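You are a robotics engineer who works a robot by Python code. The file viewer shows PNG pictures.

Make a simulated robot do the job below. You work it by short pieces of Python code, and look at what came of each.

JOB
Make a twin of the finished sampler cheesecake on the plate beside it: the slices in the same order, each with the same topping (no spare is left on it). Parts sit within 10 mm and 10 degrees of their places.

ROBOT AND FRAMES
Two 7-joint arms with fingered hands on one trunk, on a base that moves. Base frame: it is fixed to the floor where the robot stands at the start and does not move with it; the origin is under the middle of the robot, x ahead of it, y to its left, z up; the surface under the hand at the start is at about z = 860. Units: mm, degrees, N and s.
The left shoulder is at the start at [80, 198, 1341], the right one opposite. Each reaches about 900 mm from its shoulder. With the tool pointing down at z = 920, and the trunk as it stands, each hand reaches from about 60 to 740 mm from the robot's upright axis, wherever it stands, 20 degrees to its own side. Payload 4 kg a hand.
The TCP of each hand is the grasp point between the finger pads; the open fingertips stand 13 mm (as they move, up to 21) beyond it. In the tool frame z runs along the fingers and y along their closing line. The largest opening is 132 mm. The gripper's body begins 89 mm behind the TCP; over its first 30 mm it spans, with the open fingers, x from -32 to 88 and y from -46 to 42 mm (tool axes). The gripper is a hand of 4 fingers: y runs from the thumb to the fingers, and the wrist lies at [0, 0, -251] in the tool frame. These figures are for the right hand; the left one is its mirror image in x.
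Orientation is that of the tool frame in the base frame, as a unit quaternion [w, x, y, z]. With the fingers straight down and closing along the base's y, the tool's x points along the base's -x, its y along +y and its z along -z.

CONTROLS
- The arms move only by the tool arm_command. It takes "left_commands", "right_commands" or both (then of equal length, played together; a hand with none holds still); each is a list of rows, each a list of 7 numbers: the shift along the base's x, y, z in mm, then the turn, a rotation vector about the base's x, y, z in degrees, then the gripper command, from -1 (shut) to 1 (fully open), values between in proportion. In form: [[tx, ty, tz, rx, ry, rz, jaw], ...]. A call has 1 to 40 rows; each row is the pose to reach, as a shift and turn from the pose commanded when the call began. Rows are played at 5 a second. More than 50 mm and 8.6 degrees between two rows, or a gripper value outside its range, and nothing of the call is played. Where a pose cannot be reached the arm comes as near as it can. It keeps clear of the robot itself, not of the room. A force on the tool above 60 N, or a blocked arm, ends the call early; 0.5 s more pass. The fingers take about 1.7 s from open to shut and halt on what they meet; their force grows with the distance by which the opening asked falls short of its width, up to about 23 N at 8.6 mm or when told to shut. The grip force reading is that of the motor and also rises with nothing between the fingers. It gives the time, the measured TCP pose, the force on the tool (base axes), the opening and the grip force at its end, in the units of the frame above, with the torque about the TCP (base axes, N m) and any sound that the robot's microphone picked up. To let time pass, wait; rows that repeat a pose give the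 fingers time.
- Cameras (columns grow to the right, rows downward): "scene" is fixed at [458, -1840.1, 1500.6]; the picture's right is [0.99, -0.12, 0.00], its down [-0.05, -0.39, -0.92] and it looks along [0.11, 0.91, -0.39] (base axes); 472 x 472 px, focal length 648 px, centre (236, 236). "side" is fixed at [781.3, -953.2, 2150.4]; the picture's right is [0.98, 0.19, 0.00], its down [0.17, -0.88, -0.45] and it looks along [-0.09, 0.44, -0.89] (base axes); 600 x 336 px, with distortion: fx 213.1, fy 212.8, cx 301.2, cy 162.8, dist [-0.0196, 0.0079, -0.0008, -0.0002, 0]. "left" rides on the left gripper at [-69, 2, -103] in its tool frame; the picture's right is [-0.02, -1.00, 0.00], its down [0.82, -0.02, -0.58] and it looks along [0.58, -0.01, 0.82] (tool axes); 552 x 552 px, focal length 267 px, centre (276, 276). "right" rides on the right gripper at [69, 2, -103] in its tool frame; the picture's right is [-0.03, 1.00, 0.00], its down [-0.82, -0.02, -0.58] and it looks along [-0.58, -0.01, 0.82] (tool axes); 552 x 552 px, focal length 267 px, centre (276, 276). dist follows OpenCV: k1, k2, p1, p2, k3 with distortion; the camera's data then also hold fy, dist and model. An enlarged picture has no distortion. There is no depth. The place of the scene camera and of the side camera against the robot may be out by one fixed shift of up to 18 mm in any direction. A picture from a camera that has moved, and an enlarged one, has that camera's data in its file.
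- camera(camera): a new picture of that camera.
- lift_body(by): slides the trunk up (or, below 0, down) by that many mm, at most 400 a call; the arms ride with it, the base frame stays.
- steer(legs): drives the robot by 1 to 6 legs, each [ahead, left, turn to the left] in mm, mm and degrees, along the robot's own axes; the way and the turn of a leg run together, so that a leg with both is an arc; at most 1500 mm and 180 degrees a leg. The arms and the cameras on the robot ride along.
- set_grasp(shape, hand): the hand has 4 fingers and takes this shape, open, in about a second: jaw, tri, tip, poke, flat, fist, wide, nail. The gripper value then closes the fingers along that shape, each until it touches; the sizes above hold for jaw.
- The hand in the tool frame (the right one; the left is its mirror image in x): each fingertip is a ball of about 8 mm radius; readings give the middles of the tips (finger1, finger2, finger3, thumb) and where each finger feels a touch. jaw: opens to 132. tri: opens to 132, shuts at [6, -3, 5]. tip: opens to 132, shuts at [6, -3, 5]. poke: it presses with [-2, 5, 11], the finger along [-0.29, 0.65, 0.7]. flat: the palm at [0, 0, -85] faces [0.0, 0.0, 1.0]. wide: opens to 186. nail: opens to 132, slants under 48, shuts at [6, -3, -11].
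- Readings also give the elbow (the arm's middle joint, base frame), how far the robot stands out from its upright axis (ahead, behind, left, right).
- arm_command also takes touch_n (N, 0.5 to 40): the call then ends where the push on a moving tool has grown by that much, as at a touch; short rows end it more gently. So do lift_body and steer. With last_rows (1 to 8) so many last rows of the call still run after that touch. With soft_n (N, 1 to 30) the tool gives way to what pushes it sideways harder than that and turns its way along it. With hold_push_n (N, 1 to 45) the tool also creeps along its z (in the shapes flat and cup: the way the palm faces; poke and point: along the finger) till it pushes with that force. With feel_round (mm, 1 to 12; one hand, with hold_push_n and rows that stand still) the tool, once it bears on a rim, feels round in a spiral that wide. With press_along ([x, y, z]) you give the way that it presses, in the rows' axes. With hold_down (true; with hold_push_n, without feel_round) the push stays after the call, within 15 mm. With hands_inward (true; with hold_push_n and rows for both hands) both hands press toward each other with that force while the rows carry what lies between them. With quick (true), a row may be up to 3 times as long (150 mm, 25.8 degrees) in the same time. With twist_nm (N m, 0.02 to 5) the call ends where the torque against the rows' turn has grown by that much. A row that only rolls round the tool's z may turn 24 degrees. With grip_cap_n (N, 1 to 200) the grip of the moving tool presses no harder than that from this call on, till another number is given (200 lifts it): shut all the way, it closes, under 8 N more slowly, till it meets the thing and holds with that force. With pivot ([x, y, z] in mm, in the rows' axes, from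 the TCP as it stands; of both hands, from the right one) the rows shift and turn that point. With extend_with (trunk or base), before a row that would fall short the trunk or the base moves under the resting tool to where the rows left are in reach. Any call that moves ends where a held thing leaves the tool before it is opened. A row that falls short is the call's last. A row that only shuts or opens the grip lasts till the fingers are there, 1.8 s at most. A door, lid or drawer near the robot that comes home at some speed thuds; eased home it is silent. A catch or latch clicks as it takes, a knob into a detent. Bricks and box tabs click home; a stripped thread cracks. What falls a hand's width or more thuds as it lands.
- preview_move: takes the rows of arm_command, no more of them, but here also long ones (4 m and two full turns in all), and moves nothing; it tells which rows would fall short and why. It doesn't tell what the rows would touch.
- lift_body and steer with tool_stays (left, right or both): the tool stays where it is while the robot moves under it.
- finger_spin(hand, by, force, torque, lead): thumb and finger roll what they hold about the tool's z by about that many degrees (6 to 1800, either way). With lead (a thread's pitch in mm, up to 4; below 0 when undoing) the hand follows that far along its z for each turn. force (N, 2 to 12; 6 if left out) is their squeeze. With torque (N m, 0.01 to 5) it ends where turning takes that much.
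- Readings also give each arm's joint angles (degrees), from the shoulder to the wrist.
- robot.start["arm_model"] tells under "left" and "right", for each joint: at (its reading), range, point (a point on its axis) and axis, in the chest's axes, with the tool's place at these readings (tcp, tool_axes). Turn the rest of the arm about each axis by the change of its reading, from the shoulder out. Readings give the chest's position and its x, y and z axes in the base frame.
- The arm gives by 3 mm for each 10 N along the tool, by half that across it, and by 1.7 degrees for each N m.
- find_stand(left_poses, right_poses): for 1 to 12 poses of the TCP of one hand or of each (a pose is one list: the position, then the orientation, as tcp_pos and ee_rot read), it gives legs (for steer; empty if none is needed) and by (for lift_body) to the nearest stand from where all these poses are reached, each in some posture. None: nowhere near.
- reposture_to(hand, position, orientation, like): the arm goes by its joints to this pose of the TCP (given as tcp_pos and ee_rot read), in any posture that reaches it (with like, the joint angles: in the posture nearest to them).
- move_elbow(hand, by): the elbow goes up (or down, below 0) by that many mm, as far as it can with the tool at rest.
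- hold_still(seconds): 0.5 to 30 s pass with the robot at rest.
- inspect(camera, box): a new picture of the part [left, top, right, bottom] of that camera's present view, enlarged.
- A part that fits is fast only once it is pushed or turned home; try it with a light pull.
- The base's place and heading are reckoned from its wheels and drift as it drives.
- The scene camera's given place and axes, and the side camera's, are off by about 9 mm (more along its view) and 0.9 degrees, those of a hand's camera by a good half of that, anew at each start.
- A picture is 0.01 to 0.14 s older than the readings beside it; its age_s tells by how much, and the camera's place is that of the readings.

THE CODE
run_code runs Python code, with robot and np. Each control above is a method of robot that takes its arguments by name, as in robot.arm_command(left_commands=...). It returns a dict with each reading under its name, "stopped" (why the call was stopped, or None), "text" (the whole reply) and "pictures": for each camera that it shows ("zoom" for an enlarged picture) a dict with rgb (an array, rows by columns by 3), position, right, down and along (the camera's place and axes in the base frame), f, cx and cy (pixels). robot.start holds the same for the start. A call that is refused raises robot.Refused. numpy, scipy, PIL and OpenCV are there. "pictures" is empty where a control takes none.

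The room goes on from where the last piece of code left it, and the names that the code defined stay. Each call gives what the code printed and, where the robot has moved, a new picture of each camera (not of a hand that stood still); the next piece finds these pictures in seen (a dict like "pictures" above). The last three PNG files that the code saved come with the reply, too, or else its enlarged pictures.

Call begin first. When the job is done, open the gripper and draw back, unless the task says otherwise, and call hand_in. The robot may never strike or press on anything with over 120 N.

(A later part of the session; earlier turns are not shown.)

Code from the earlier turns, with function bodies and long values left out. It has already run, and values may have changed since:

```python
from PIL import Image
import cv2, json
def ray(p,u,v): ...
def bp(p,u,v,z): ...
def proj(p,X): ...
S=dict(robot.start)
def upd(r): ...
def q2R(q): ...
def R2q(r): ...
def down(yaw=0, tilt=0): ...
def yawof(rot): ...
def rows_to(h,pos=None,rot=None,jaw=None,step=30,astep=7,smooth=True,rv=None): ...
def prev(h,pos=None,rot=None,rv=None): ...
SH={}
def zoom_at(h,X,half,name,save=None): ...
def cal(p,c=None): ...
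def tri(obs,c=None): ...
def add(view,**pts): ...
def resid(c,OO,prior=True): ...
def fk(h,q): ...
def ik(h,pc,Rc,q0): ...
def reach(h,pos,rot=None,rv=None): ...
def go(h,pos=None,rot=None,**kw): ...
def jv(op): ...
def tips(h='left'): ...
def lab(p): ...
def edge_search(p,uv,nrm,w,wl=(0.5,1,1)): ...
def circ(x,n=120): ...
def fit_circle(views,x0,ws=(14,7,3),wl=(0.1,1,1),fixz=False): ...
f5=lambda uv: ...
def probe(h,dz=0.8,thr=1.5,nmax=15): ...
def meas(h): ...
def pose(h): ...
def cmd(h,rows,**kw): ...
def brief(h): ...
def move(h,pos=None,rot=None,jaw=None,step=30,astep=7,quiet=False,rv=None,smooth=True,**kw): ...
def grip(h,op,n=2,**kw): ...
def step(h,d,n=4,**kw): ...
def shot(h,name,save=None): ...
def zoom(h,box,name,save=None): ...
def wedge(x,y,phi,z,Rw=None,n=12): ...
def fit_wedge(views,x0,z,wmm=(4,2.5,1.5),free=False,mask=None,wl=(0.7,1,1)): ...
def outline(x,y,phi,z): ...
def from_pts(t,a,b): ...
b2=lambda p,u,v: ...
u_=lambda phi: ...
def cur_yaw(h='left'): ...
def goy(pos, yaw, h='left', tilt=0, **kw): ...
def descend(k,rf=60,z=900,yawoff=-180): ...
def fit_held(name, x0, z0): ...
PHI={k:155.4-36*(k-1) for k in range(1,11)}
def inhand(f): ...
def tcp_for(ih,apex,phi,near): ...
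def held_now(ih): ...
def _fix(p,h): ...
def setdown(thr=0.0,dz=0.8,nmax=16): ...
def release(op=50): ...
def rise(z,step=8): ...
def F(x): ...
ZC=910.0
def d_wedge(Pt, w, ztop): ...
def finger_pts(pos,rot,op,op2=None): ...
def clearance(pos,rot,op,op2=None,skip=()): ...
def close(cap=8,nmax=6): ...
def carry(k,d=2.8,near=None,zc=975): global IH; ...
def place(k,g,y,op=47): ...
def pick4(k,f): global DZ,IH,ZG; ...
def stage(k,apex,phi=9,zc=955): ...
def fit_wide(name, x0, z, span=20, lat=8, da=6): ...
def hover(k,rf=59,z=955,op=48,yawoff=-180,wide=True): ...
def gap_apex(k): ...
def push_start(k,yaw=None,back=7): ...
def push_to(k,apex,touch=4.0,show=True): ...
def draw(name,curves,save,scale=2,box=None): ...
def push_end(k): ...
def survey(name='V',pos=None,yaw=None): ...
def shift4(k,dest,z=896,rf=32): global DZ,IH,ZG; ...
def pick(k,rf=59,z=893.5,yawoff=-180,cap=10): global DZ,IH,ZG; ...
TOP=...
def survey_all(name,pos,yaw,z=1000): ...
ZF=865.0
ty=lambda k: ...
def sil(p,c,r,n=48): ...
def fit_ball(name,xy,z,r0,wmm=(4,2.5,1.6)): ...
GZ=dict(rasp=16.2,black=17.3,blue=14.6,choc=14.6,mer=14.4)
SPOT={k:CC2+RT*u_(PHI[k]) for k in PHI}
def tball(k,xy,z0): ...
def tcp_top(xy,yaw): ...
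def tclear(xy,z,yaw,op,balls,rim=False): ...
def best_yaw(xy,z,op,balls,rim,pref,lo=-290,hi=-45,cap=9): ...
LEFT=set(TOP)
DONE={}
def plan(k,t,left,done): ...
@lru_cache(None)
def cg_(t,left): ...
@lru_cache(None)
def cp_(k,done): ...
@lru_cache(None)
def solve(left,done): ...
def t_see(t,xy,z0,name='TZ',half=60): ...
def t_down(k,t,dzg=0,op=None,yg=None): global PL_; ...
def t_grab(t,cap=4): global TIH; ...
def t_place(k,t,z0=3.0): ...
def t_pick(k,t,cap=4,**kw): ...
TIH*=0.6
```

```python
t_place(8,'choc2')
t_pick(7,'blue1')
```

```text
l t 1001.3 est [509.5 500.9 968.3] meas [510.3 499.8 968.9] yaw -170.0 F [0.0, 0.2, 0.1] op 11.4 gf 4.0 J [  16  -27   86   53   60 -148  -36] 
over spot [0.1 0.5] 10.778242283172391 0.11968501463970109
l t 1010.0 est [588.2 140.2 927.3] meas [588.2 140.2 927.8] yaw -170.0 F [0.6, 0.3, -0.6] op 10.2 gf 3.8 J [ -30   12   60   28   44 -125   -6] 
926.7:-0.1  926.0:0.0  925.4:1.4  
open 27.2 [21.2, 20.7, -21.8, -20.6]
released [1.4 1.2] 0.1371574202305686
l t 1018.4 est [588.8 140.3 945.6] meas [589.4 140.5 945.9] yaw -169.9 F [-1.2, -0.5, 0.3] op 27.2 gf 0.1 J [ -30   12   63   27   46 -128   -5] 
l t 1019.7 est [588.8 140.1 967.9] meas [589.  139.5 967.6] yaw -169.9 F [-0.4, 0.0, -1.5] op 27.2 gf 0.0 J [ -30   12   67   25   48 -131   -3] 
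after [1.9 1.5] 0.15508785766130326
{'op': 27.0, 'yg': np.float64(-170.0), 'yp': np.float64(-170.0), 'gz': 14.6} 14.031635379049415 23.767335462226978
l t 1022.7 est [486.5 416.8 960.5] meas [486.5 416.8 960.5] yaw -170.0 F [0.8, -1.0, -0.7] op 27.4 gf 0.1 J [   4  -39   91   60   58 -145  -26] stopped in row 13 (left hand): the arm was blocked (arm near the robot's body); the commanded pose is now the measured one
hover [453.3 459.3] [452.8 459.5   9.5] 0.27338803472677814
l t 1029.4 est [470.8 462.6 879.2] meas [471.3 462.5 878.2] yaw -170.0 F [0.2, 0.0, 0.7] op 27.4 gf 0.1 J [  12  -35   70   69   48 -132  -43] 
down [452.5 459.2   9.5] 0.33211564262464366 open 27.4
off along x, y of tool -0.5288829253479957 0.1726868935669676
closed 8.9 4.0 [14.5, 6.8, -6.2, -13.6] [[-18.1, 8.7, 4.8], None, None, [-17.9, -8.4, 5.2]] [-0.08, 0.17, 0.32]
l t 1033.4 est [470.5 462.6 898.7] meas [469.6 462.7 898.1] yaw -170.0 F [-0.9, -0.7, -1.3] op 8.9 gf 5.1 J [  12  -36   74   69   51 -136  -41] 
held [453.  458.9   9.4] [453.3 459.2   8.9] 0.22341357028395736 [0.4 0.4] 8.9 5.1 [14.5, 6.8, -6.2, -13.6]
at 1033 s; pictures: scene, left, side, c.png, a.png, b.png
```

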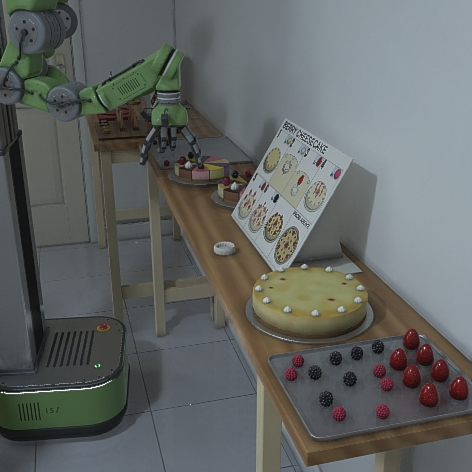

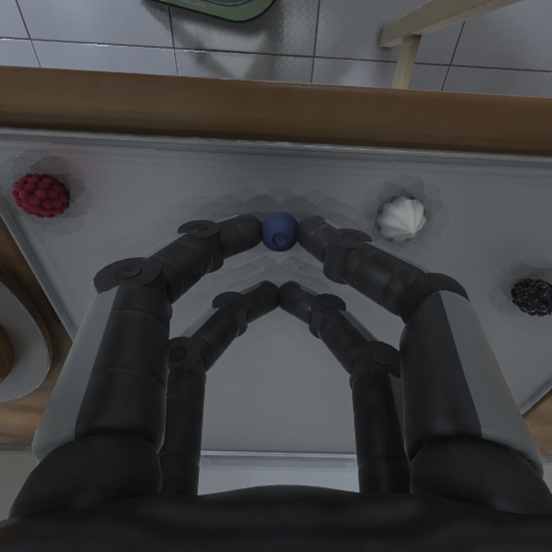

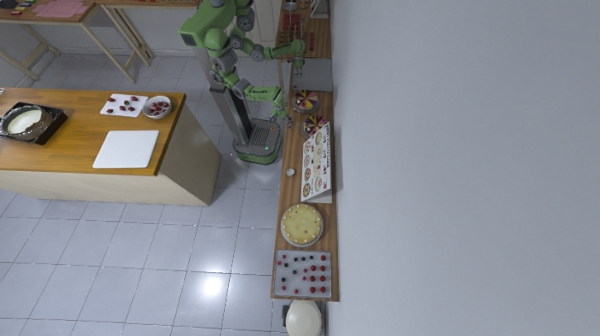

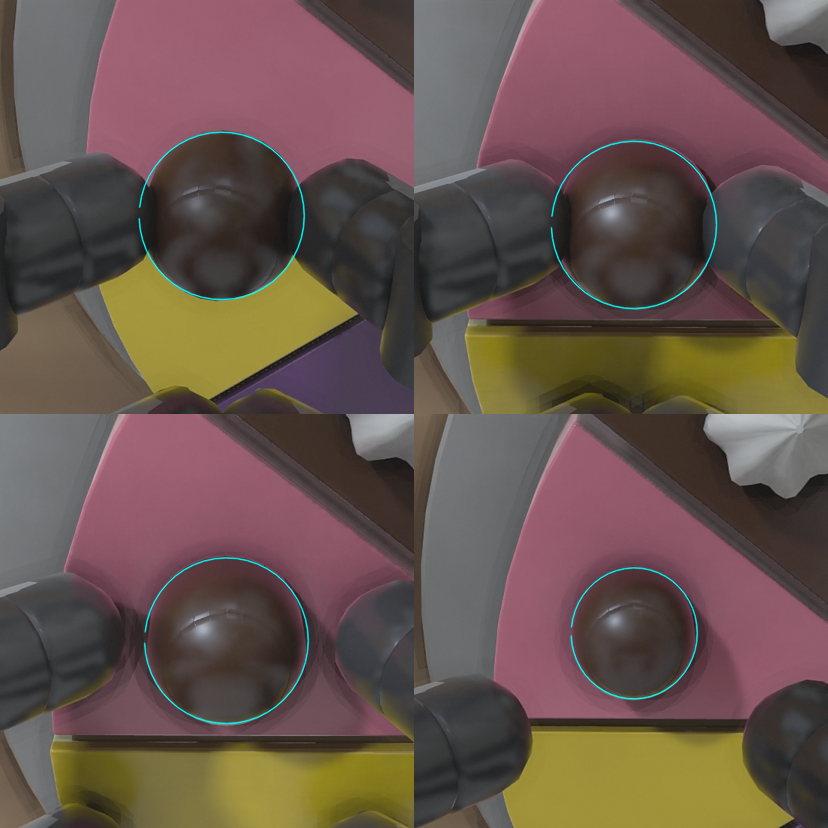

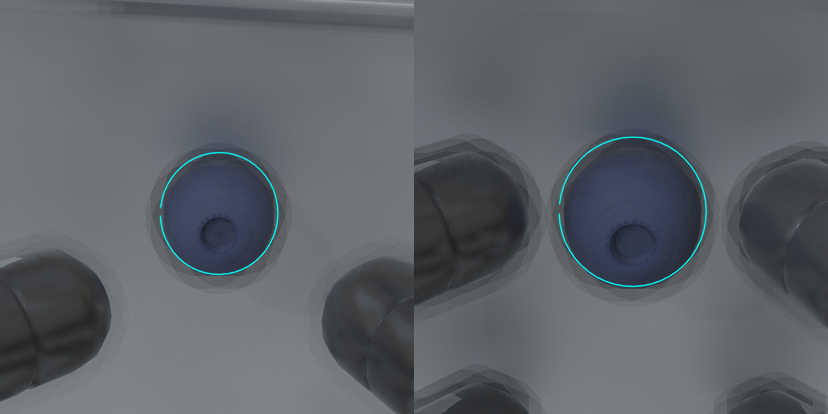

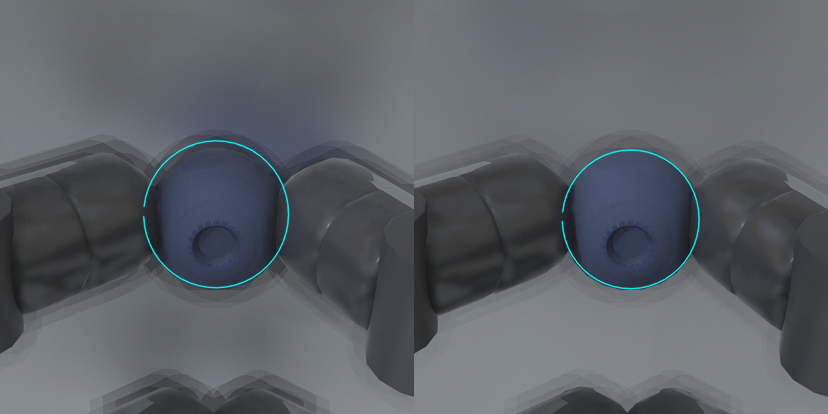

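```python
def travel(pos,yaw,**kw):
    ok=robot.preview_move(left_commands=rows_to('left',pos,down(yaw),step=40,astep=8))['text'].split('\n')[0]
    if not ok.startswith('every'): raise RuntimeError(ok)
    r=goy(pos,yaw,quiet=True,**kw)
    if r['stopped']: raise RuntimeError(r['stopped'])
def t_out():
    p=pose('left')[0]; y=cur_yaw()
    if p[2]<915: travel([p[0],p[1],915],y,step=6)
    travel([560,np.clip(p[1],400,560),968],y,step=15)
def t_in(t):
    p=pose('left')[0]
    travel([580,np.clip(TOP[t][1],380,520),968],-171,step=25)
def t_down(k,t,dzg=0,op=None,yg=None):
    global PL_
    tt=t.rstrip('12'); o,y_,cg,yp,cp=plan(k,t,LEFT,DONE); op=o if op is None else op; yg=y_ if yg is None else yg
    PL_=dict(op=op,yg=yg,yp=yp,gz=GZ[tt]+dzg); print(PL_,cg,cp)
    t_in(t)
    g=tcp_top(TOP[t],yg)
    travel([g[0]+25,g[1]+(10 if g[1]<380 else 0),945 if g[1]<380 else 930],yg,jaw=jv(op),step=18)
    travel([*g,915],yg,step=10); grip('left',op,n=2)
    x,e,im1=t_see(t,TOP[t],ZF); print('hover',TOP[t],x,e); assert np.linalg.norm(x[:2]-TOP[t])<4.5; TOP[t]=x[:2]
    travel([*tcp_top(TOP[t],yg),897],yg,step=6)
    goy([*tcp_top(TOP[t],yg),ZF+PL_['gz']],yg,step=2.5,touch_n=2.5)
    x,e,im2=t_see(t,TOP[t],ZF); print('down',x,e,'open',S['left_opening'])
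    off=x[:2]-(pose('left')[0][:2]-18*u_(yg+180)); print('off along x, y of tool',off@u_(yg+180),off@u_(yg+90))
    Image.fromarray(np.hstack([im1,im2])).save('a.png')
    return off
t_out(); t_place(7,'blue1')
t_pick(6,'mer2')
```

```text
l t 1037.4 est [560.4 462.9 967.9] meas [560.7 463.3 967.5] yaw -170.0 F [0.0, 0.2, 0.3] op 8.9 gf 4.4 J [   9  -15   81   45   57 -144  -32] 
over spot [ 0.3 -0.2] 8.989423706753989 0.2426273780710003
l t 1045.6 est [627.6 147.4 927.2] meas [626.3 147.8 927.8] yaw -170.0 F [-0.5, 0.6, 0.3] op 8.7 gf 4.4 J [ -27   22   50   26   42 -122  -11] 
926.6:-0.2  925.9:0.1  925.6:0.3  925.4:-0.3  925.0:0.6  
open 24.8 [20.5, 19.6, -20.2, -21.4]
released [-0.2  0.1] 0.0799690398228733
l t 1056.0 est [627.7 147.  945. ] meas [628.3 147.1 944.9] yaw -169.9 F [-0.2, 0.3, -0.1] op 24.8 gf 0.0 J [ -27   23   52   25   44 -125   -9] 
l t 1057.5 est [627.9 147.1 967.7] meas [628.4 147.5 967.1] yaw -170.0 F [0.7, -0.6, 0.3] op 24.8 gf 0.0 J [ -27   23   55   24   46 -128   -7] 
after [0.5 0.4] 0.06975020664535785
{'op': 31.0, 'yg': np.float64(-170.0), 'yp': np.float64(-170.0), 'gz': 14.4} 16.185038168585773 14.465344955819177
hover [442.1 522.8] [443.2 523.2  11.2] 0.5466530953637108
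l t 1069.8 est [460.4 526.6 879.1] meas [459.2 527.1 878.5] yaw -169.9 F [-0.5, -1.0, -0.5] op 30.9 gf 0.1 J [  22  -32   69   68   49 -133  -53] 
down [443.  522.6  11.4] 0.4744952079159606 open 30.9
off along x, y of tool 0.12657717226491816 0.8615858477503451
closed 10.9 4.1 [17.5, 5.8, -5.7, -16.4] [[-18.3, 11.9, 6.8], None, None, [-19.1, -11.3, 7.8]] [-0.51, -0.18, -0.03]
l t 1073.6 est [460.4 526.7 898.7] meas [460.8 526.8 897.8] yaw -169.9 F [0.1, 0.0, -0.3] op 10.9 gf 4.0 J [  23  -33   73   68   52 -137  -51] 
held [442.2 523.   10.8] [442.9 522.8  10.6] 0.6669277286785883 [0.1 0.8] 10.9 4.0 [17.5, 5.8, -5.7, -16.4]
at 1074 s; pictures: scene, left, side, c.png, a.png, b.png
```

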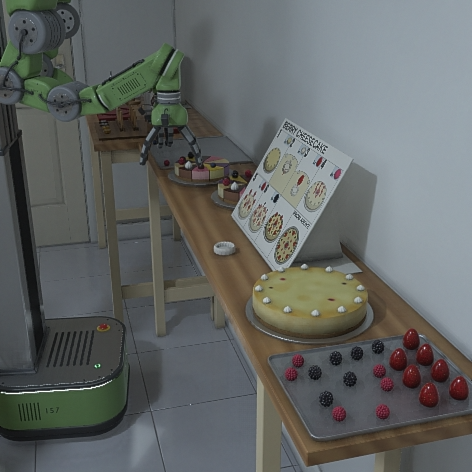

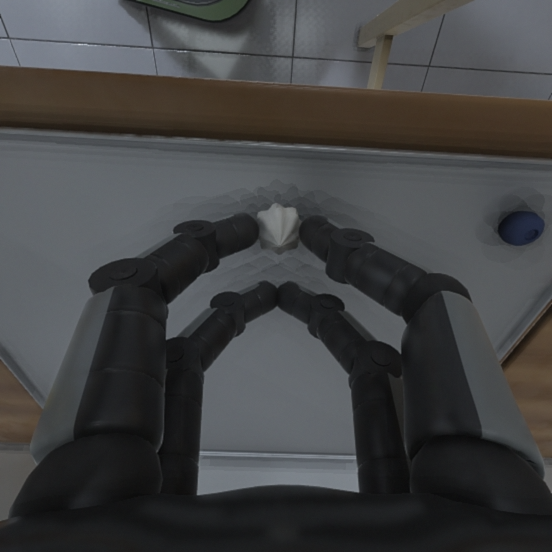

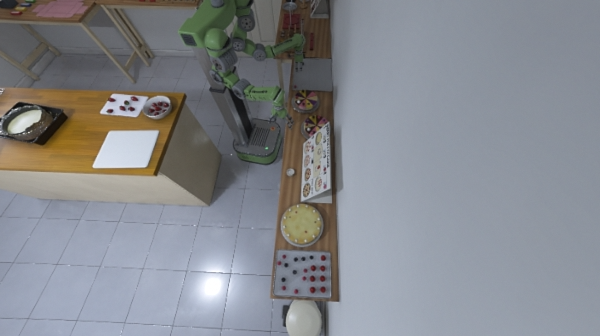

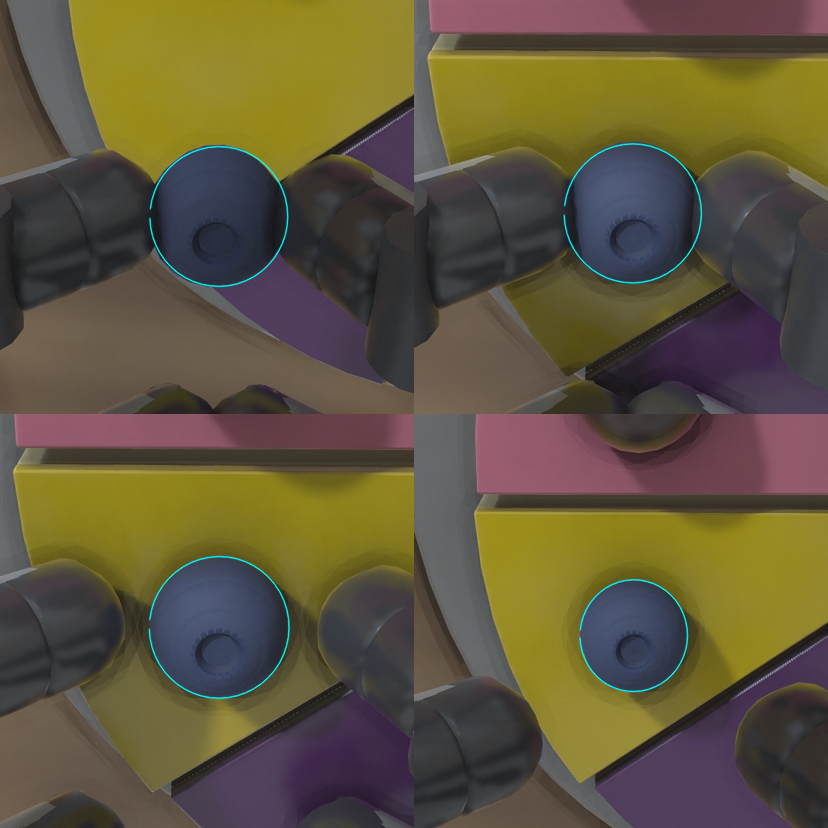

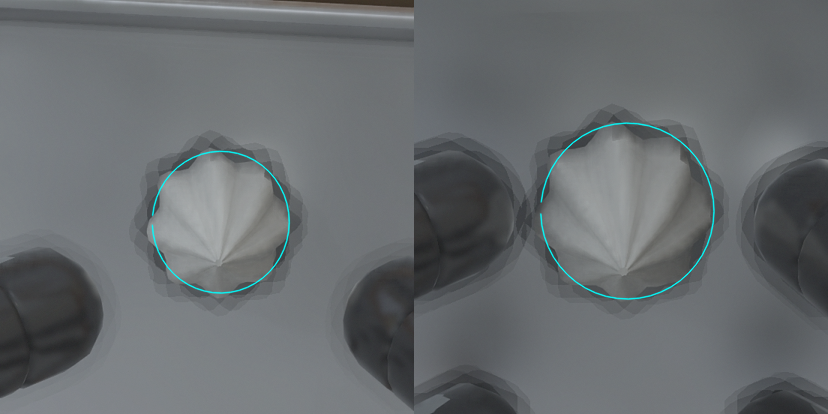

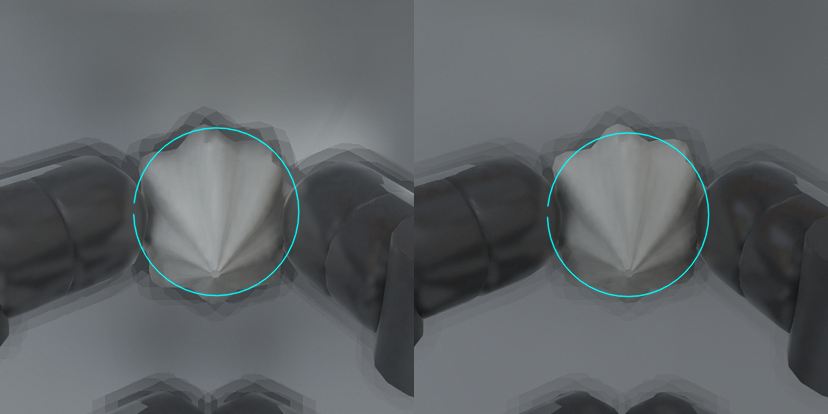

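```python
t_out(); t_place(6,'mer2')
TOP['black2']=np.array([471.5,622.5])
t_pick(5,'black2')
```

```text
l t 1077.6 est [560.6 525.8 968.1] meas [561.3 525.  968.3] yaw -169.9 F [-0.1, 0.4, -0.4] op 10.9 gf 4.6 J [  17  -10   76   46   58 -146  -39] 
over spot [-0.2 -0.2] 10.566106347225537 0.630493184515998
l t 1086.3 est [655.9 178.2 927.2] meas [655.4 179.4 927.5] yaw -169.9 F [0.3, -0.3, 0.4] op 10.8 gf 4.2 J [ -23   27   46   24   41 -120  -16] 
926.6:0.1  926.2:-0.1  925.9:0.3  925.5:1.6  
open 28.9 [21.5, 21.9, -22.2, -22.3]
released [0.7 1.5] 0.5696123126884369
l t 1096.0 est [656.2 178.6 945.5] meas [656.9 178.9 945.4] yaw -169.8 F [-0.5, -0.2, 0.2] op 28.9 gf 0.1 J [ -23   28   47   25   43 -124  -14] 
l t 1097.2 est [656.3 178.5 967.9] meas [656.6 178.1 967.5] yaw -169.8 F [0.1, 0.0, -0.5] op 28.9 gf 0.1 J [ -23   28   50   23   45 -127  -12] 
after [0.7 0. ] 0.5457849634215282
{'op': 30.6, 'yg': np.float64(-170.0), 'yp': np.float64(-143.0), 'gz': 17.3} 26.265192925168883 9.663052457010238
hover [471.5 622.5] [472.4 623.7  10.2] 0.5429711547148686
l t 1109.4 est [490.2 626.8 882.4] meas [490.4 626.7 882.5] yaw -169.9 F [-0.2, -0.8, 1.3] op 29.9 gf 0.1 J [  34  -12   59   57   48 -132  -65] 
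down [471.9 624.1  10.4] 0.45488954747148813 open 29.9
off along x, y of tool -0.4667928516865646 -0.5271454164368242
closed 12.3 3.8 [17.3, 7.7, -4.5, -16.7] [[-17.4, 12.5, 5.3], None, None, [-19.3, -10.7, 4.3]] [-0.07, 0.5, 0.04]
l t 1114.2 est [490.1 626.8 902.2] meas [489.6 627.  901.9] yaw -169.9 F [0.3, -0.5, 0.4] op 12.3 gf 3.6 J [  34  -12   63   56   52 -137  -62] 
held [472.3 623.   10.4] [472.8 623.3  10.5] 0.5364154957152698 [0.3 0.4] 12.3 3.6 [17.3, 7.7, -4.5, -16.7]
at 1114 s; pictures: scene, left, side, c.png, a.png, b.png
```

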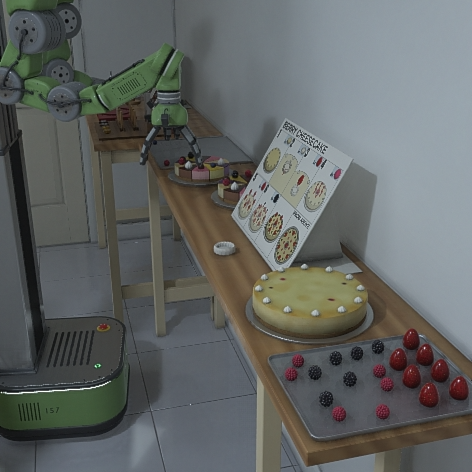

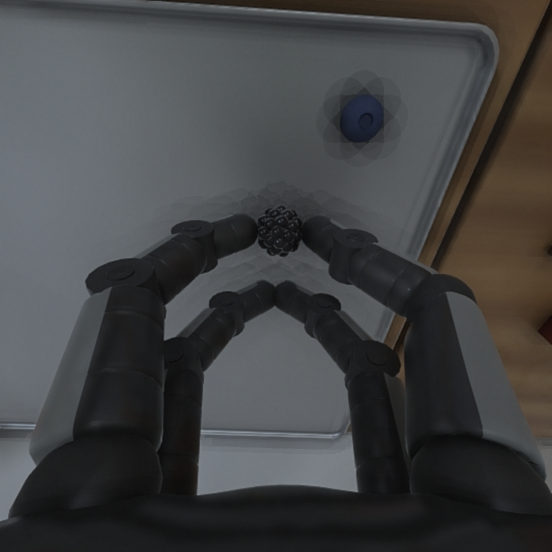

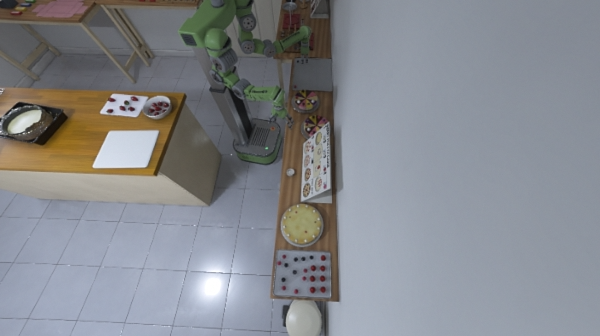

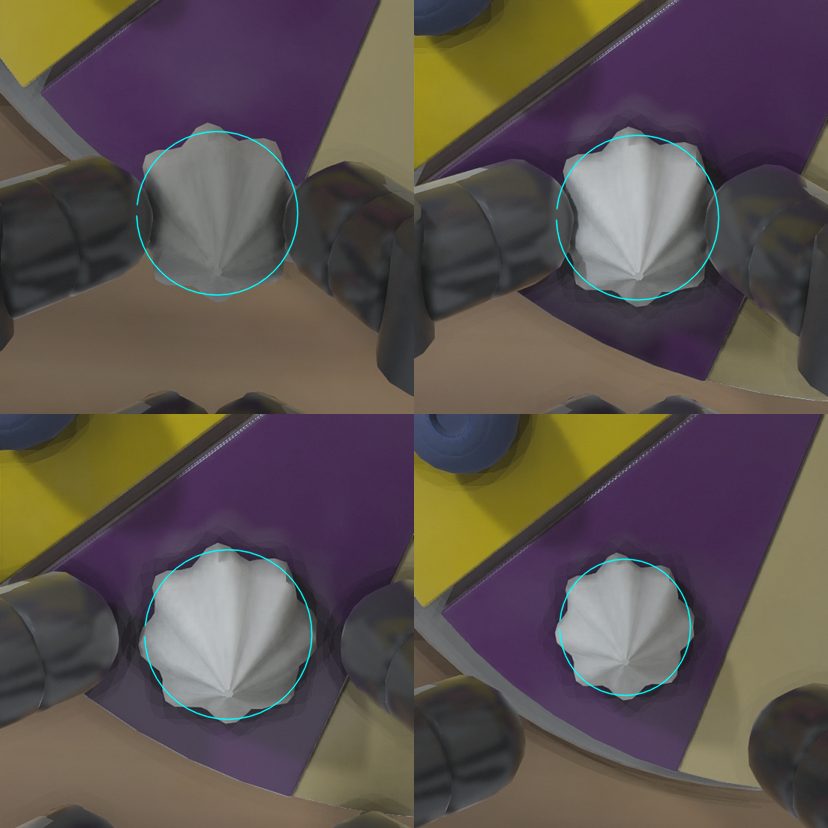

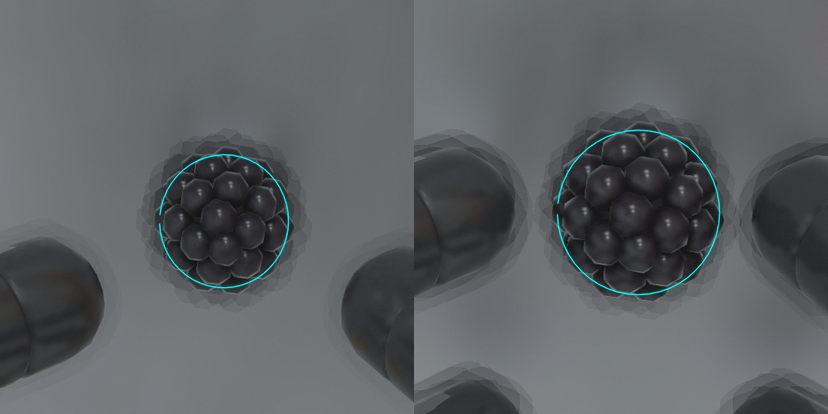

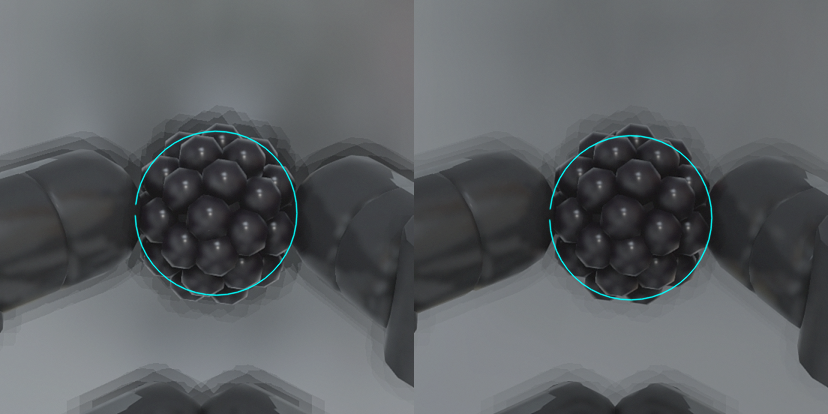

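```python
t_out(); t_place(5,'black2')
TOP['blue2']=TOP['blue2']+[0.5,1.0]
t_pick(4,'blue2')
```

```text
l t 1118.3 est [559.9 560.  967.5] meas [559.8 560.1 966.5] yaw -169.9 F [-0.1, 0.5, -0.7] op 12.3 gf 3.8 J [  22   -6   74   43   58 -144  -44] 
over spot [-0.5 -0.8] 10.349483624082799 0.49298952235684246
l t 1127.1 est [657.2 225.2 930.7] meas [657.5 225.1 931.5] yaw -143.0 F [-0.8, -0.1, 0.5] op 11.6 gf 4.0 J [ -18   22   54   22   41 -121    7] 
930.0:-0.0  929.4:-0.5  928.7:0.0  928.6:0.1  928.0:0.2  927.6:-0.3  927.2:0.9  
open 28.9 [22.1, 21.9, -22.4, -22.6]
released [-0.2  0.2] 0.41335297445946445
l t 1139.7 est [657.  225.5 947. ] meas [657.  225.4 946.7] yaw -142.9 F [0.1, 1.0, 0.3] op 28.9 gf 0.0 J [ -18   21   56   22   43 -123    8] 
l t 1141.0 est [657.  225.2 967.7] meas [657.2 224.7 966.9] yaw -142.9 F [-0.2, -0.5, -0.7] op 28.9 gf 0.1 J [ -18   22   59   20   45 -126   10] 
after [-0.7 -0.8] 0.44110263784935183
{'op': 27.0, 'yg': np.float64(-194.0), 'yp': np.float64(-107.0), 'gz': 14.6} 9.174733183128973 9.588725824190679
hover [424.  649.8] [422.9 649.3   9.6] 0.34193819062702685
l t 1153.7 est [440.2 644.5 879.1] meas [439.9 643.3 877.9] yaw 166.0 F [0.7, 0.4, -0.3] op 28.3 gf 0.1 J [  40  -16   55   68   52 -138  -92] 
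down [423.3 648.6   9.5] 0.2881355716889528 open 28.3
off along x, y of tool 0.5946416368542725 0.0807906963617449
closed 8.5 3.7 [13.9, 5.9, -6.2, -15.3] [[-17.6, 8.2, 4.5], None, None, [-18.9, -9.6, 4.7]] [0.17, 0.1, 0.35]
l t 1157.7 est [440.  643.9 899. ] meas [439.7 643.2 899.4] yaw 166.0 F [-0.3, 0.5, -0.5] op 8.4 gf 4.5 J [  40  -17   60   67   56 -142  -88] 
held [423.2 648.8   9.4] [423.7 648.4   9. ] 0.15875136371742485 [ 1.1 -0.4] 8.4 4.5 [13.9, 5.9, -6.2, -15.3]
at 1158 s; pictures: scene, left, side, c.png, a.png, b.png
```

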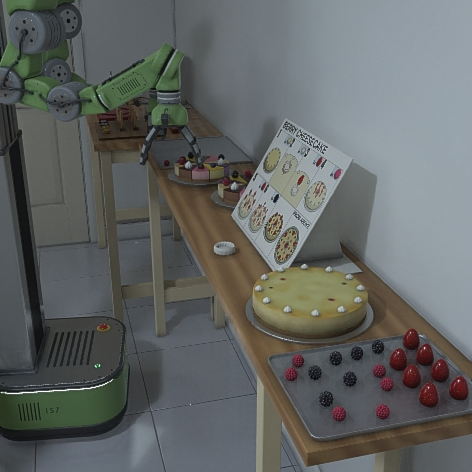

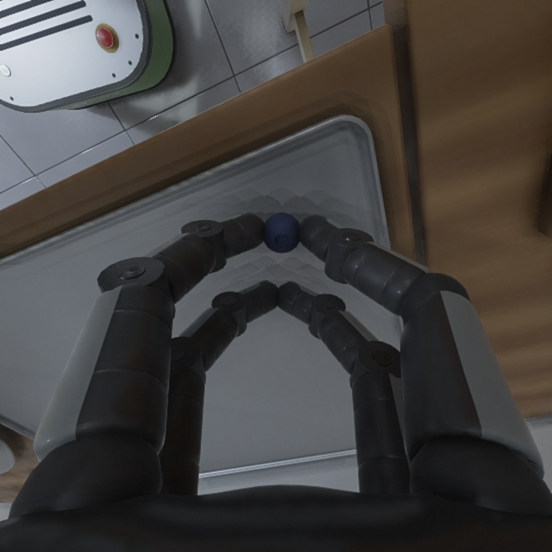

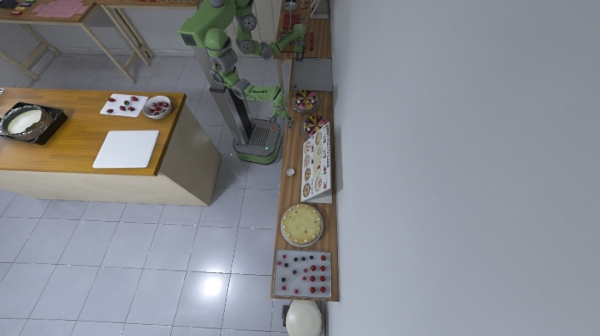

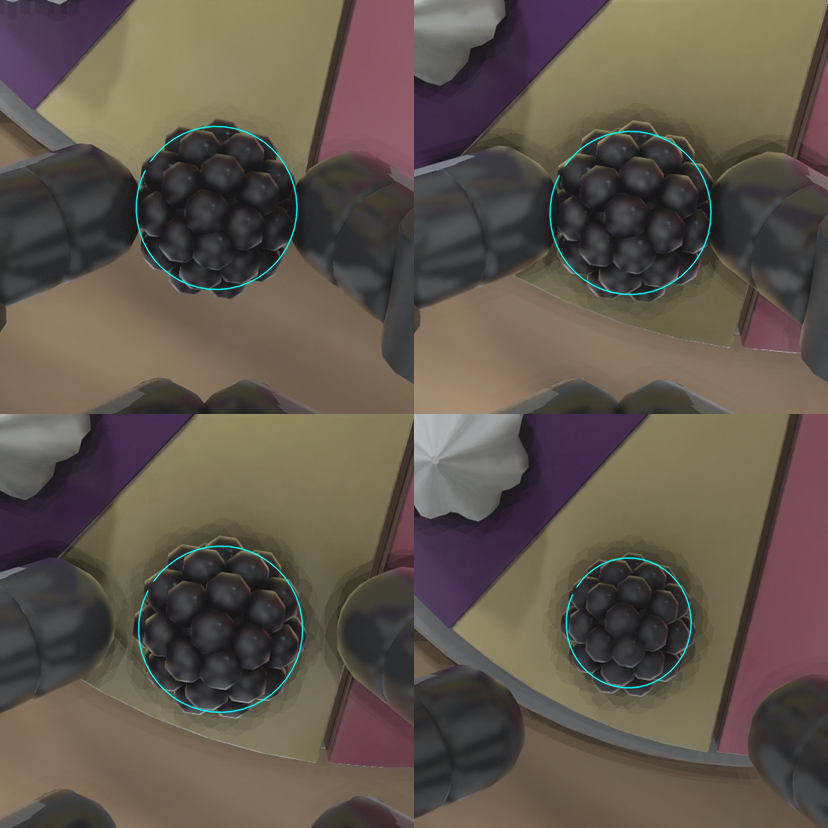

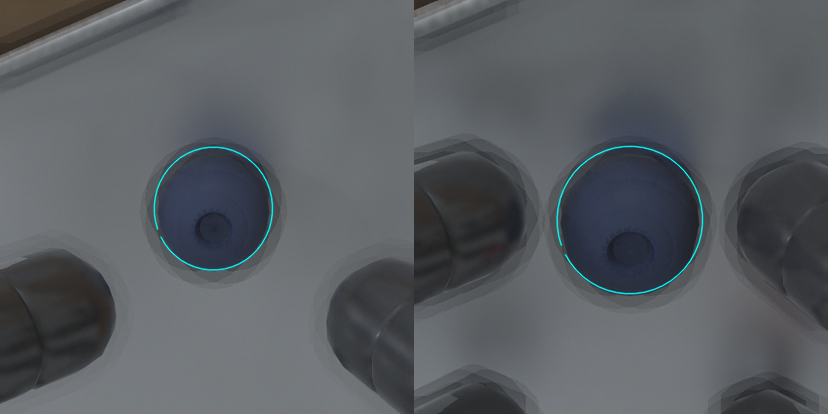

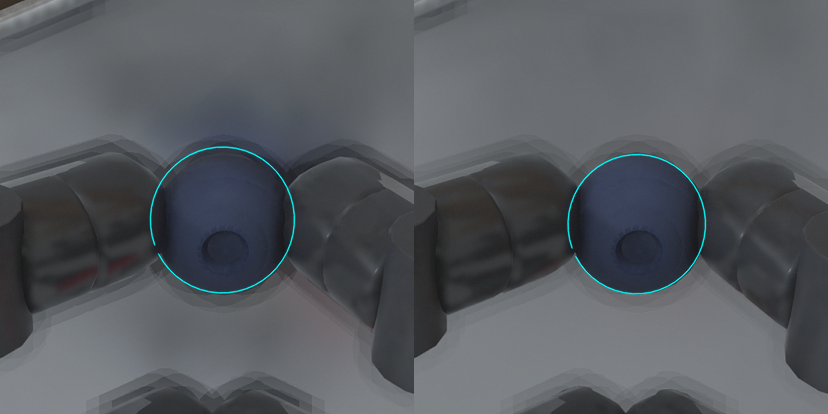

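```python
t_out(); t_place(4,'blue2')
print([(y,round(tclear(TOP['rasp1'],ZF+GZ['rasp']+2,y,26.5,[],True),1)) for y in range(-146,-110,5)])
off=t_down(3,'rasp1',dzg=2.0,op=26.5,yg=-129)
```

```text
l t 1162.6 est [560.6 559.7 967.8] meas [561.6 559.2 967.4] yaw 166.0 F [0.0, 0.1, 0.7] op 8.4 gf 3.8 J [  21   -5   70   47   59 -147  -66] 
over spot [0.4 0.1] 9.05224451681411 0.05771820112919637
l t 1170.6 est [628.7 266.2 927. ] meas [629.1 266.6 927.4] yaw -107.1 F [0.5, 0.4, 0.4] op 8.2 gf 4.3 J [ -15    8   69   21   42 -122   39] 
926.6:-0.2  925.7:-0.3  925.0:-0.3  924.5:1.1  
open 25.4 [22.5, 20.4, -20.1, -20.0]
released [-0.6  0.6] 0.06745703715173786
l t 1180.5 est [628.6 266.  944.6] meas [629.  266.  944.9] yaw -107.2 F [0.4, 0.1, 0.1] op 24.7 gf 0.0 J [ -15    8   72   20   43 -124   41] 
l t 1181.8 est [628.9 265.9 967.8] meas [629.4 265.7 967.4] yaw -107.2 F [0.3, -0.5, 1.7] op 24.7 gf 0.1 J [ -15    8   75   19   45 -127   43] 
after [-0.9  0.9] 0.05709001102110639
[(-146, np.float64(-0.6)), (-141, np.float64(-0.0)), (-136, np.float64(0.7)), (-131, np.float64(1.5)), (-126, np.float64(0.7)), (-121, np.float64(-0.2)), (-116, np.float64(-0.9)), (-111, np.float64(-1.5))]
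{'op': 26.5, 'yg': -129, 'yp': np.float64(-140.0), 'gz': 18.2} -0.6493752604719312 3.3951586551227564
hover [465.1 344.6] [466.1 343.7  10. ] 0.27813517841074337
l t 1192.5 est [477.3 357.7 883.1] meas [477.1 357.8 882.8] yaw -129.0 F [-0.5, 0.6, 0.4] op 26.5 gf 0.0 J [  -6  -38   77   64   47 -129   14] 
down [465.3 343.8  10.2] 0.25393638948134756 open 26.5
off along x, y of tool -0.36473747965764514 -0.6245098714735775
at 1193 s; pictures: scene, left, side, c.png, a.png
```

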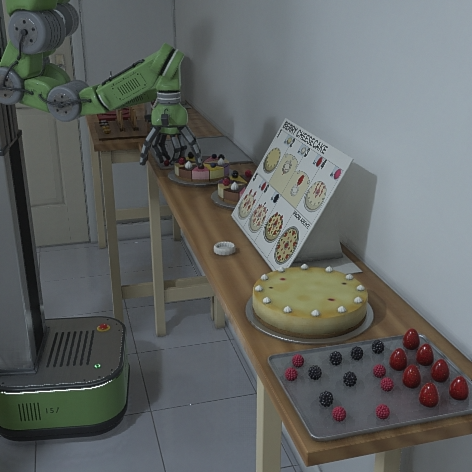

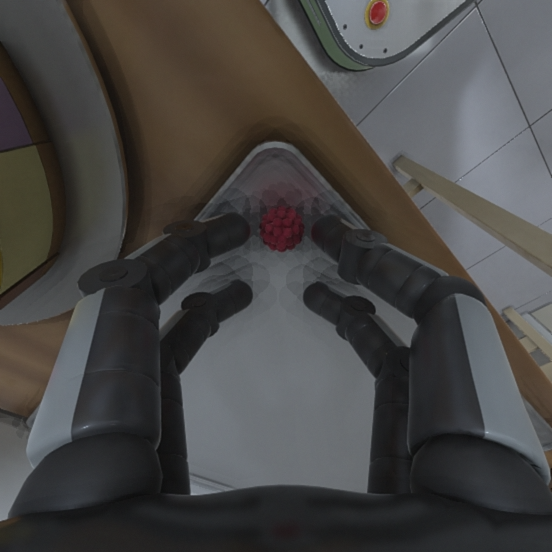

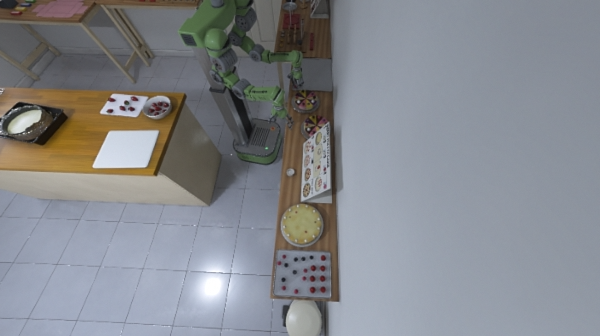

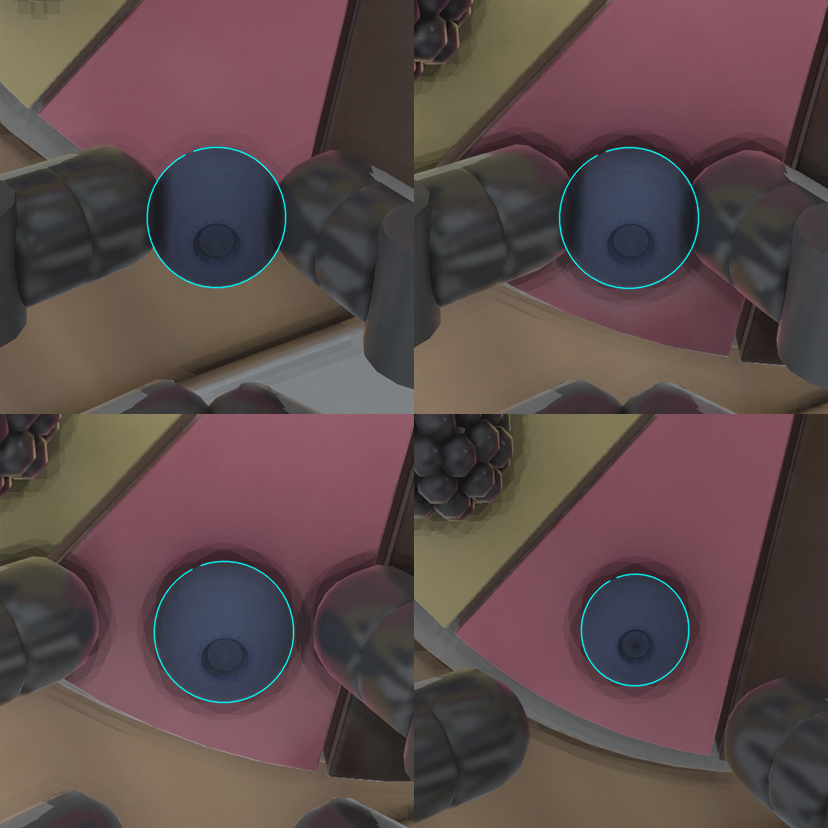

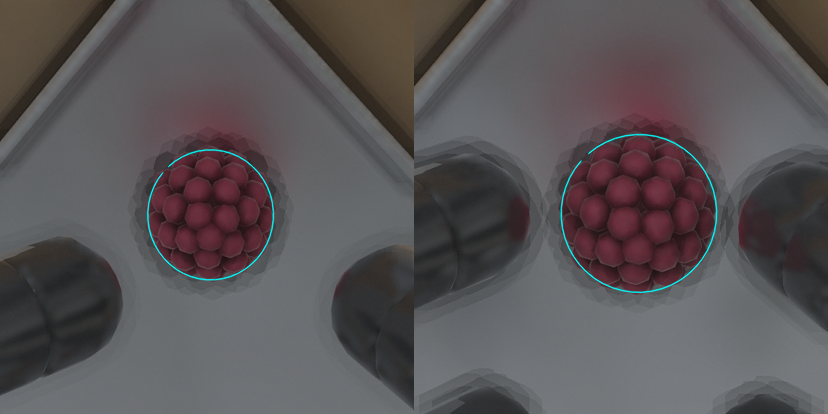

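```python
t_grab('rasp1')
balls=[np.array(b) for j,(n,xy) in DONE.items() for b in tball(n,xy,ZC)]
for dr in(0,1.5):
    print(dr,[(y,round(float(tclear(SPOT[3]+dr*u_(PHI[3]),ZC+18,y,27,balls)),1)) for y in range(-152,-125,3)])
t_out()
```

```text
closed 11.0 4.1 [16.6, 5.4, -7.7, -17.1] [[-19.3, 9.6, 5.3], None, None, [-17.2, -10.9, 6.3]] [0.02, -0.48, -0.09]
l t 1196.4 est [477.7 357.4 901.2] meas [477.7 357.4 901.2] yaw -129.0 F [-0.6, -0.2, 2.3] op 1.8 gf 0.0 J [  -6  -39   80   63   49 -133   16] stopped in row 7 (left hand): the held thing left the tool; the commanded pose is now the measured one
held [466.1 344.3   9.6] [466.7 342.5  12.2] 0.7486573801462586 [-0.5  0.8] 1.8 0.0 [10.1, 5.2, -6.2, -10.0]
Traceback (most recent call last):
  File "code88", line 2, in <module>
    t_grab('rasp1')
    ~~~~~~^^^^^^^^^
  File "code77", line 12, in t_grab
    assert ok and S['left_fingertips'][0][1]-S['left_fingertips'][3][1]>24
           ^^^^^^^^^^^^^^^^^^^^^^^^^^^^^^^^^^^^^^^^^^^^^^^^^^^^^^^^^^^^^^^
AssertionError
at 1196 s; pictures: scene, left, side, b.png
```

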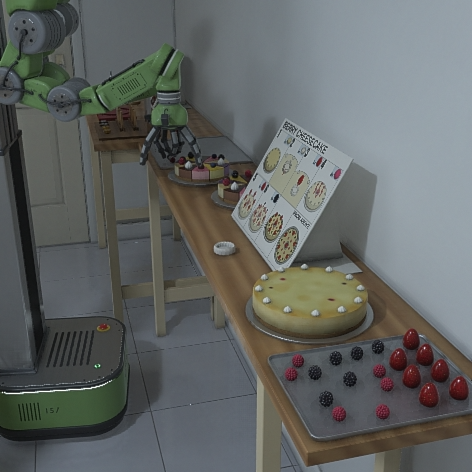

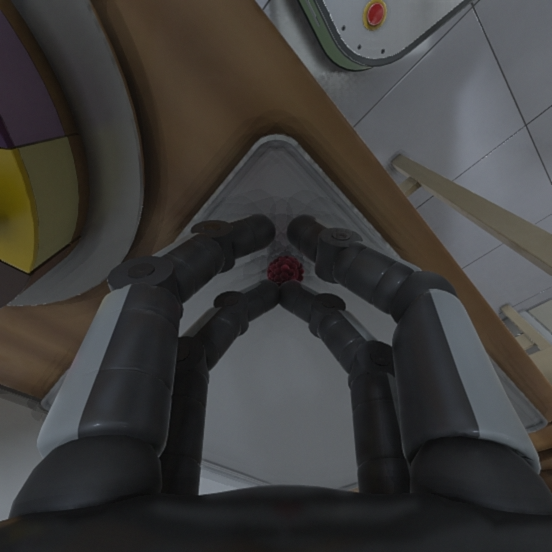

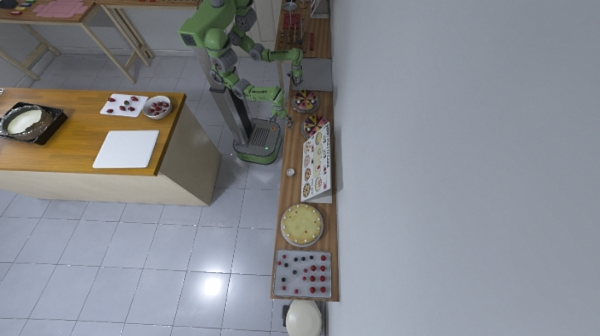

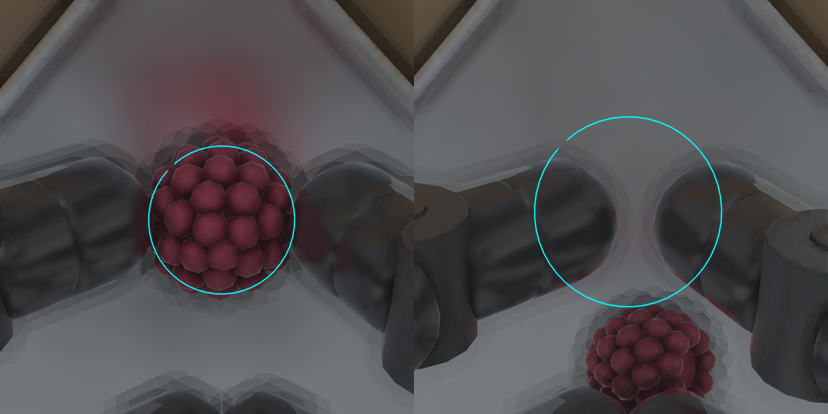

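```python
print(S['text'][-600:])
travel([490,372,925],-129,step=6)
grip('left',70,n=3)
r=upd(robot.hold_still(seconds=2.0))
p=shot('left','W')
im=p['rgb'].astype(int); m=((im[...,0]>im[...,1]*1.8)&(im[...,0]>50)&(im[...,0]>im[...,2]*1.3)).astype(np.uint8)
n,labm,st,cen=cv2.connectedComponentsWithStats(m); i=1+np.argmax(st[1:,4]); print(cen[i],st[i])
X=bp(cal(p),*(cen[i]+.5),ZF+10); print(X)
zoom_at('left',X,40,'W1','a.png')
zoom_at('right',X,15,'W2','b.png')
p=shot('scene','sc');u,v=proj(p,X)[0]; zoom('scene',[u-20,v-20,u+20,v+20],'sz','c.png');
```

```text
.9], [-17.8, 74.0, 5.6], [-18.2, -74.2, 4.3], [17.4, -74.6, 4.4]]
right_joint angles: [22.5, -32.0, 96.3, 54.1, 104.7, 165.0, -89.9]
right_elbow: [213.5, -31.3, 1159.7]
left joints allow a turn about the tool's z of: [210.0, -160.0]
trunk travel left (down, up): [-751.0, 89.0]
robot x, y, heading: [61.6, 195.7, 0.0]
stands out: [503.0, 275.0, 275.0, 432.0]
chest position: [61.5, 196.7, 1340.7]
chest axes: [[1.0, 0.0001, -0.0012], [-0.0001, 1.0, 0.0004], [0.0012, -0.0004, 1.0]]
stops so far: 1
stopped in row 7 (left hand): the held thing left the tool; the commanded pose is now the measured one
[285.2 224.1] [270 208  33  33 761]
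[486. 374. 875.]
at 1202 s; pictures: scene, left, side, a.png, b.png, c.png
```

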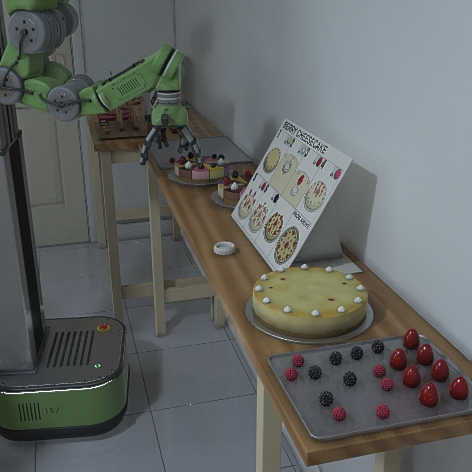

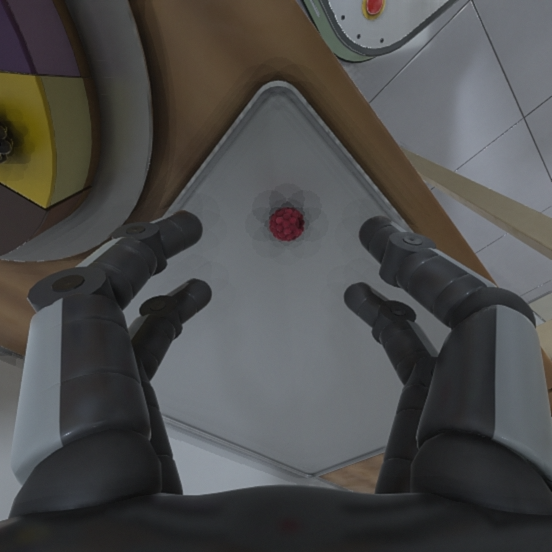

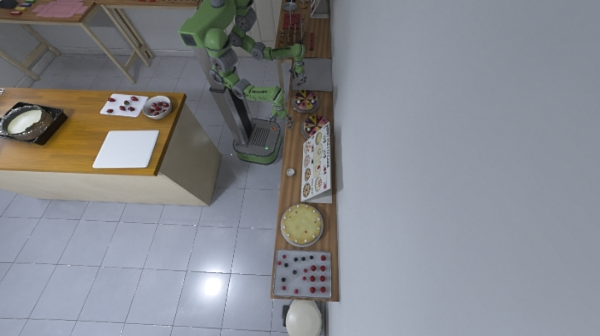

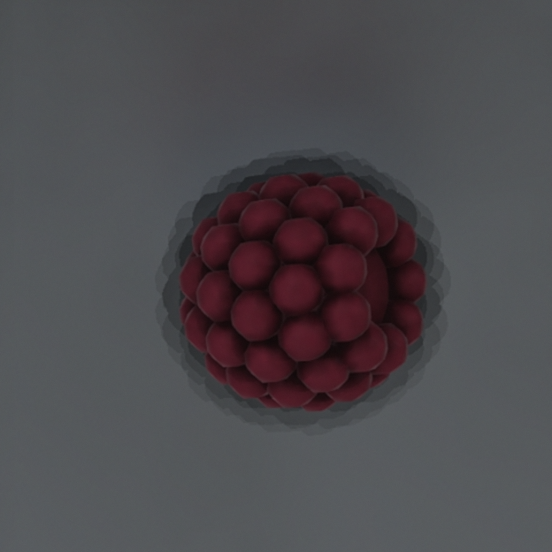

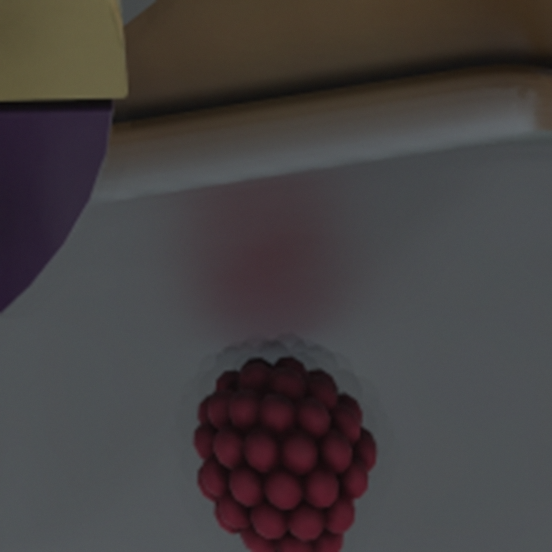

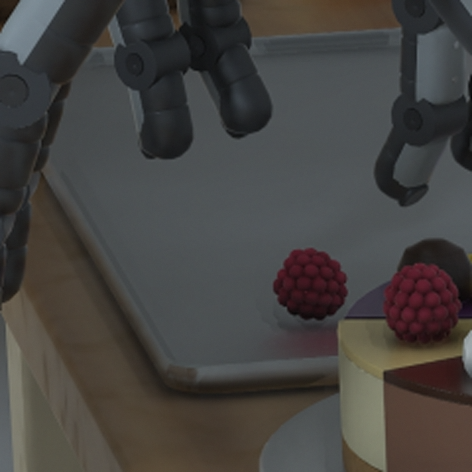

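```python
RB=X[:2].copy()
x,e=fit_ball('W1',RB,ZF+10.2,10.3); print(x,e); RB=x[:2]
print([(y,round(float(tclear(RB,ZF+14.8,y,27,[],True)),1)) for y in range(-230,-180,5)])
travel([*(RB+60*u_(-39)+[20,25]),965],-215,step=15)
zoom_at('left',[*RB,ZF+10],25,'W3','a.png')
travel([*(RB+75*u_(-39)+[0,0]),955],-219,step=15)
zoom_at('left',[*RB,ZF+10],25,'W4','b.png')
for n in('W3','W4'):
    p=cal(SH[n]); d=np.array(p['position'])-[*RB,ZF+10.2]; print(n,'az',np.degrees(np.arctan2(d[1],d[0])),'el',np.degrees(np.arcsin(d[2]/np.linalg.norm(d))))
```

```text
[485.4 374.2  10.6] 0.2290991782372379
[(-230, -0.1), (-225, 0.1), (-220, 0.5), (-215, 1.0), (-210, 1.6), (-205, 2.5), (-200, 3.7), (-195, 5.0), (-190, 6.3), (-185, 7.9)]
W3 az 72.23193567627528 el 82.38401355780161
W4 az -72.90210900888817 el 88.21853959714062
at 1207 s; pictures: scene, left, side, a.png, b.png
```

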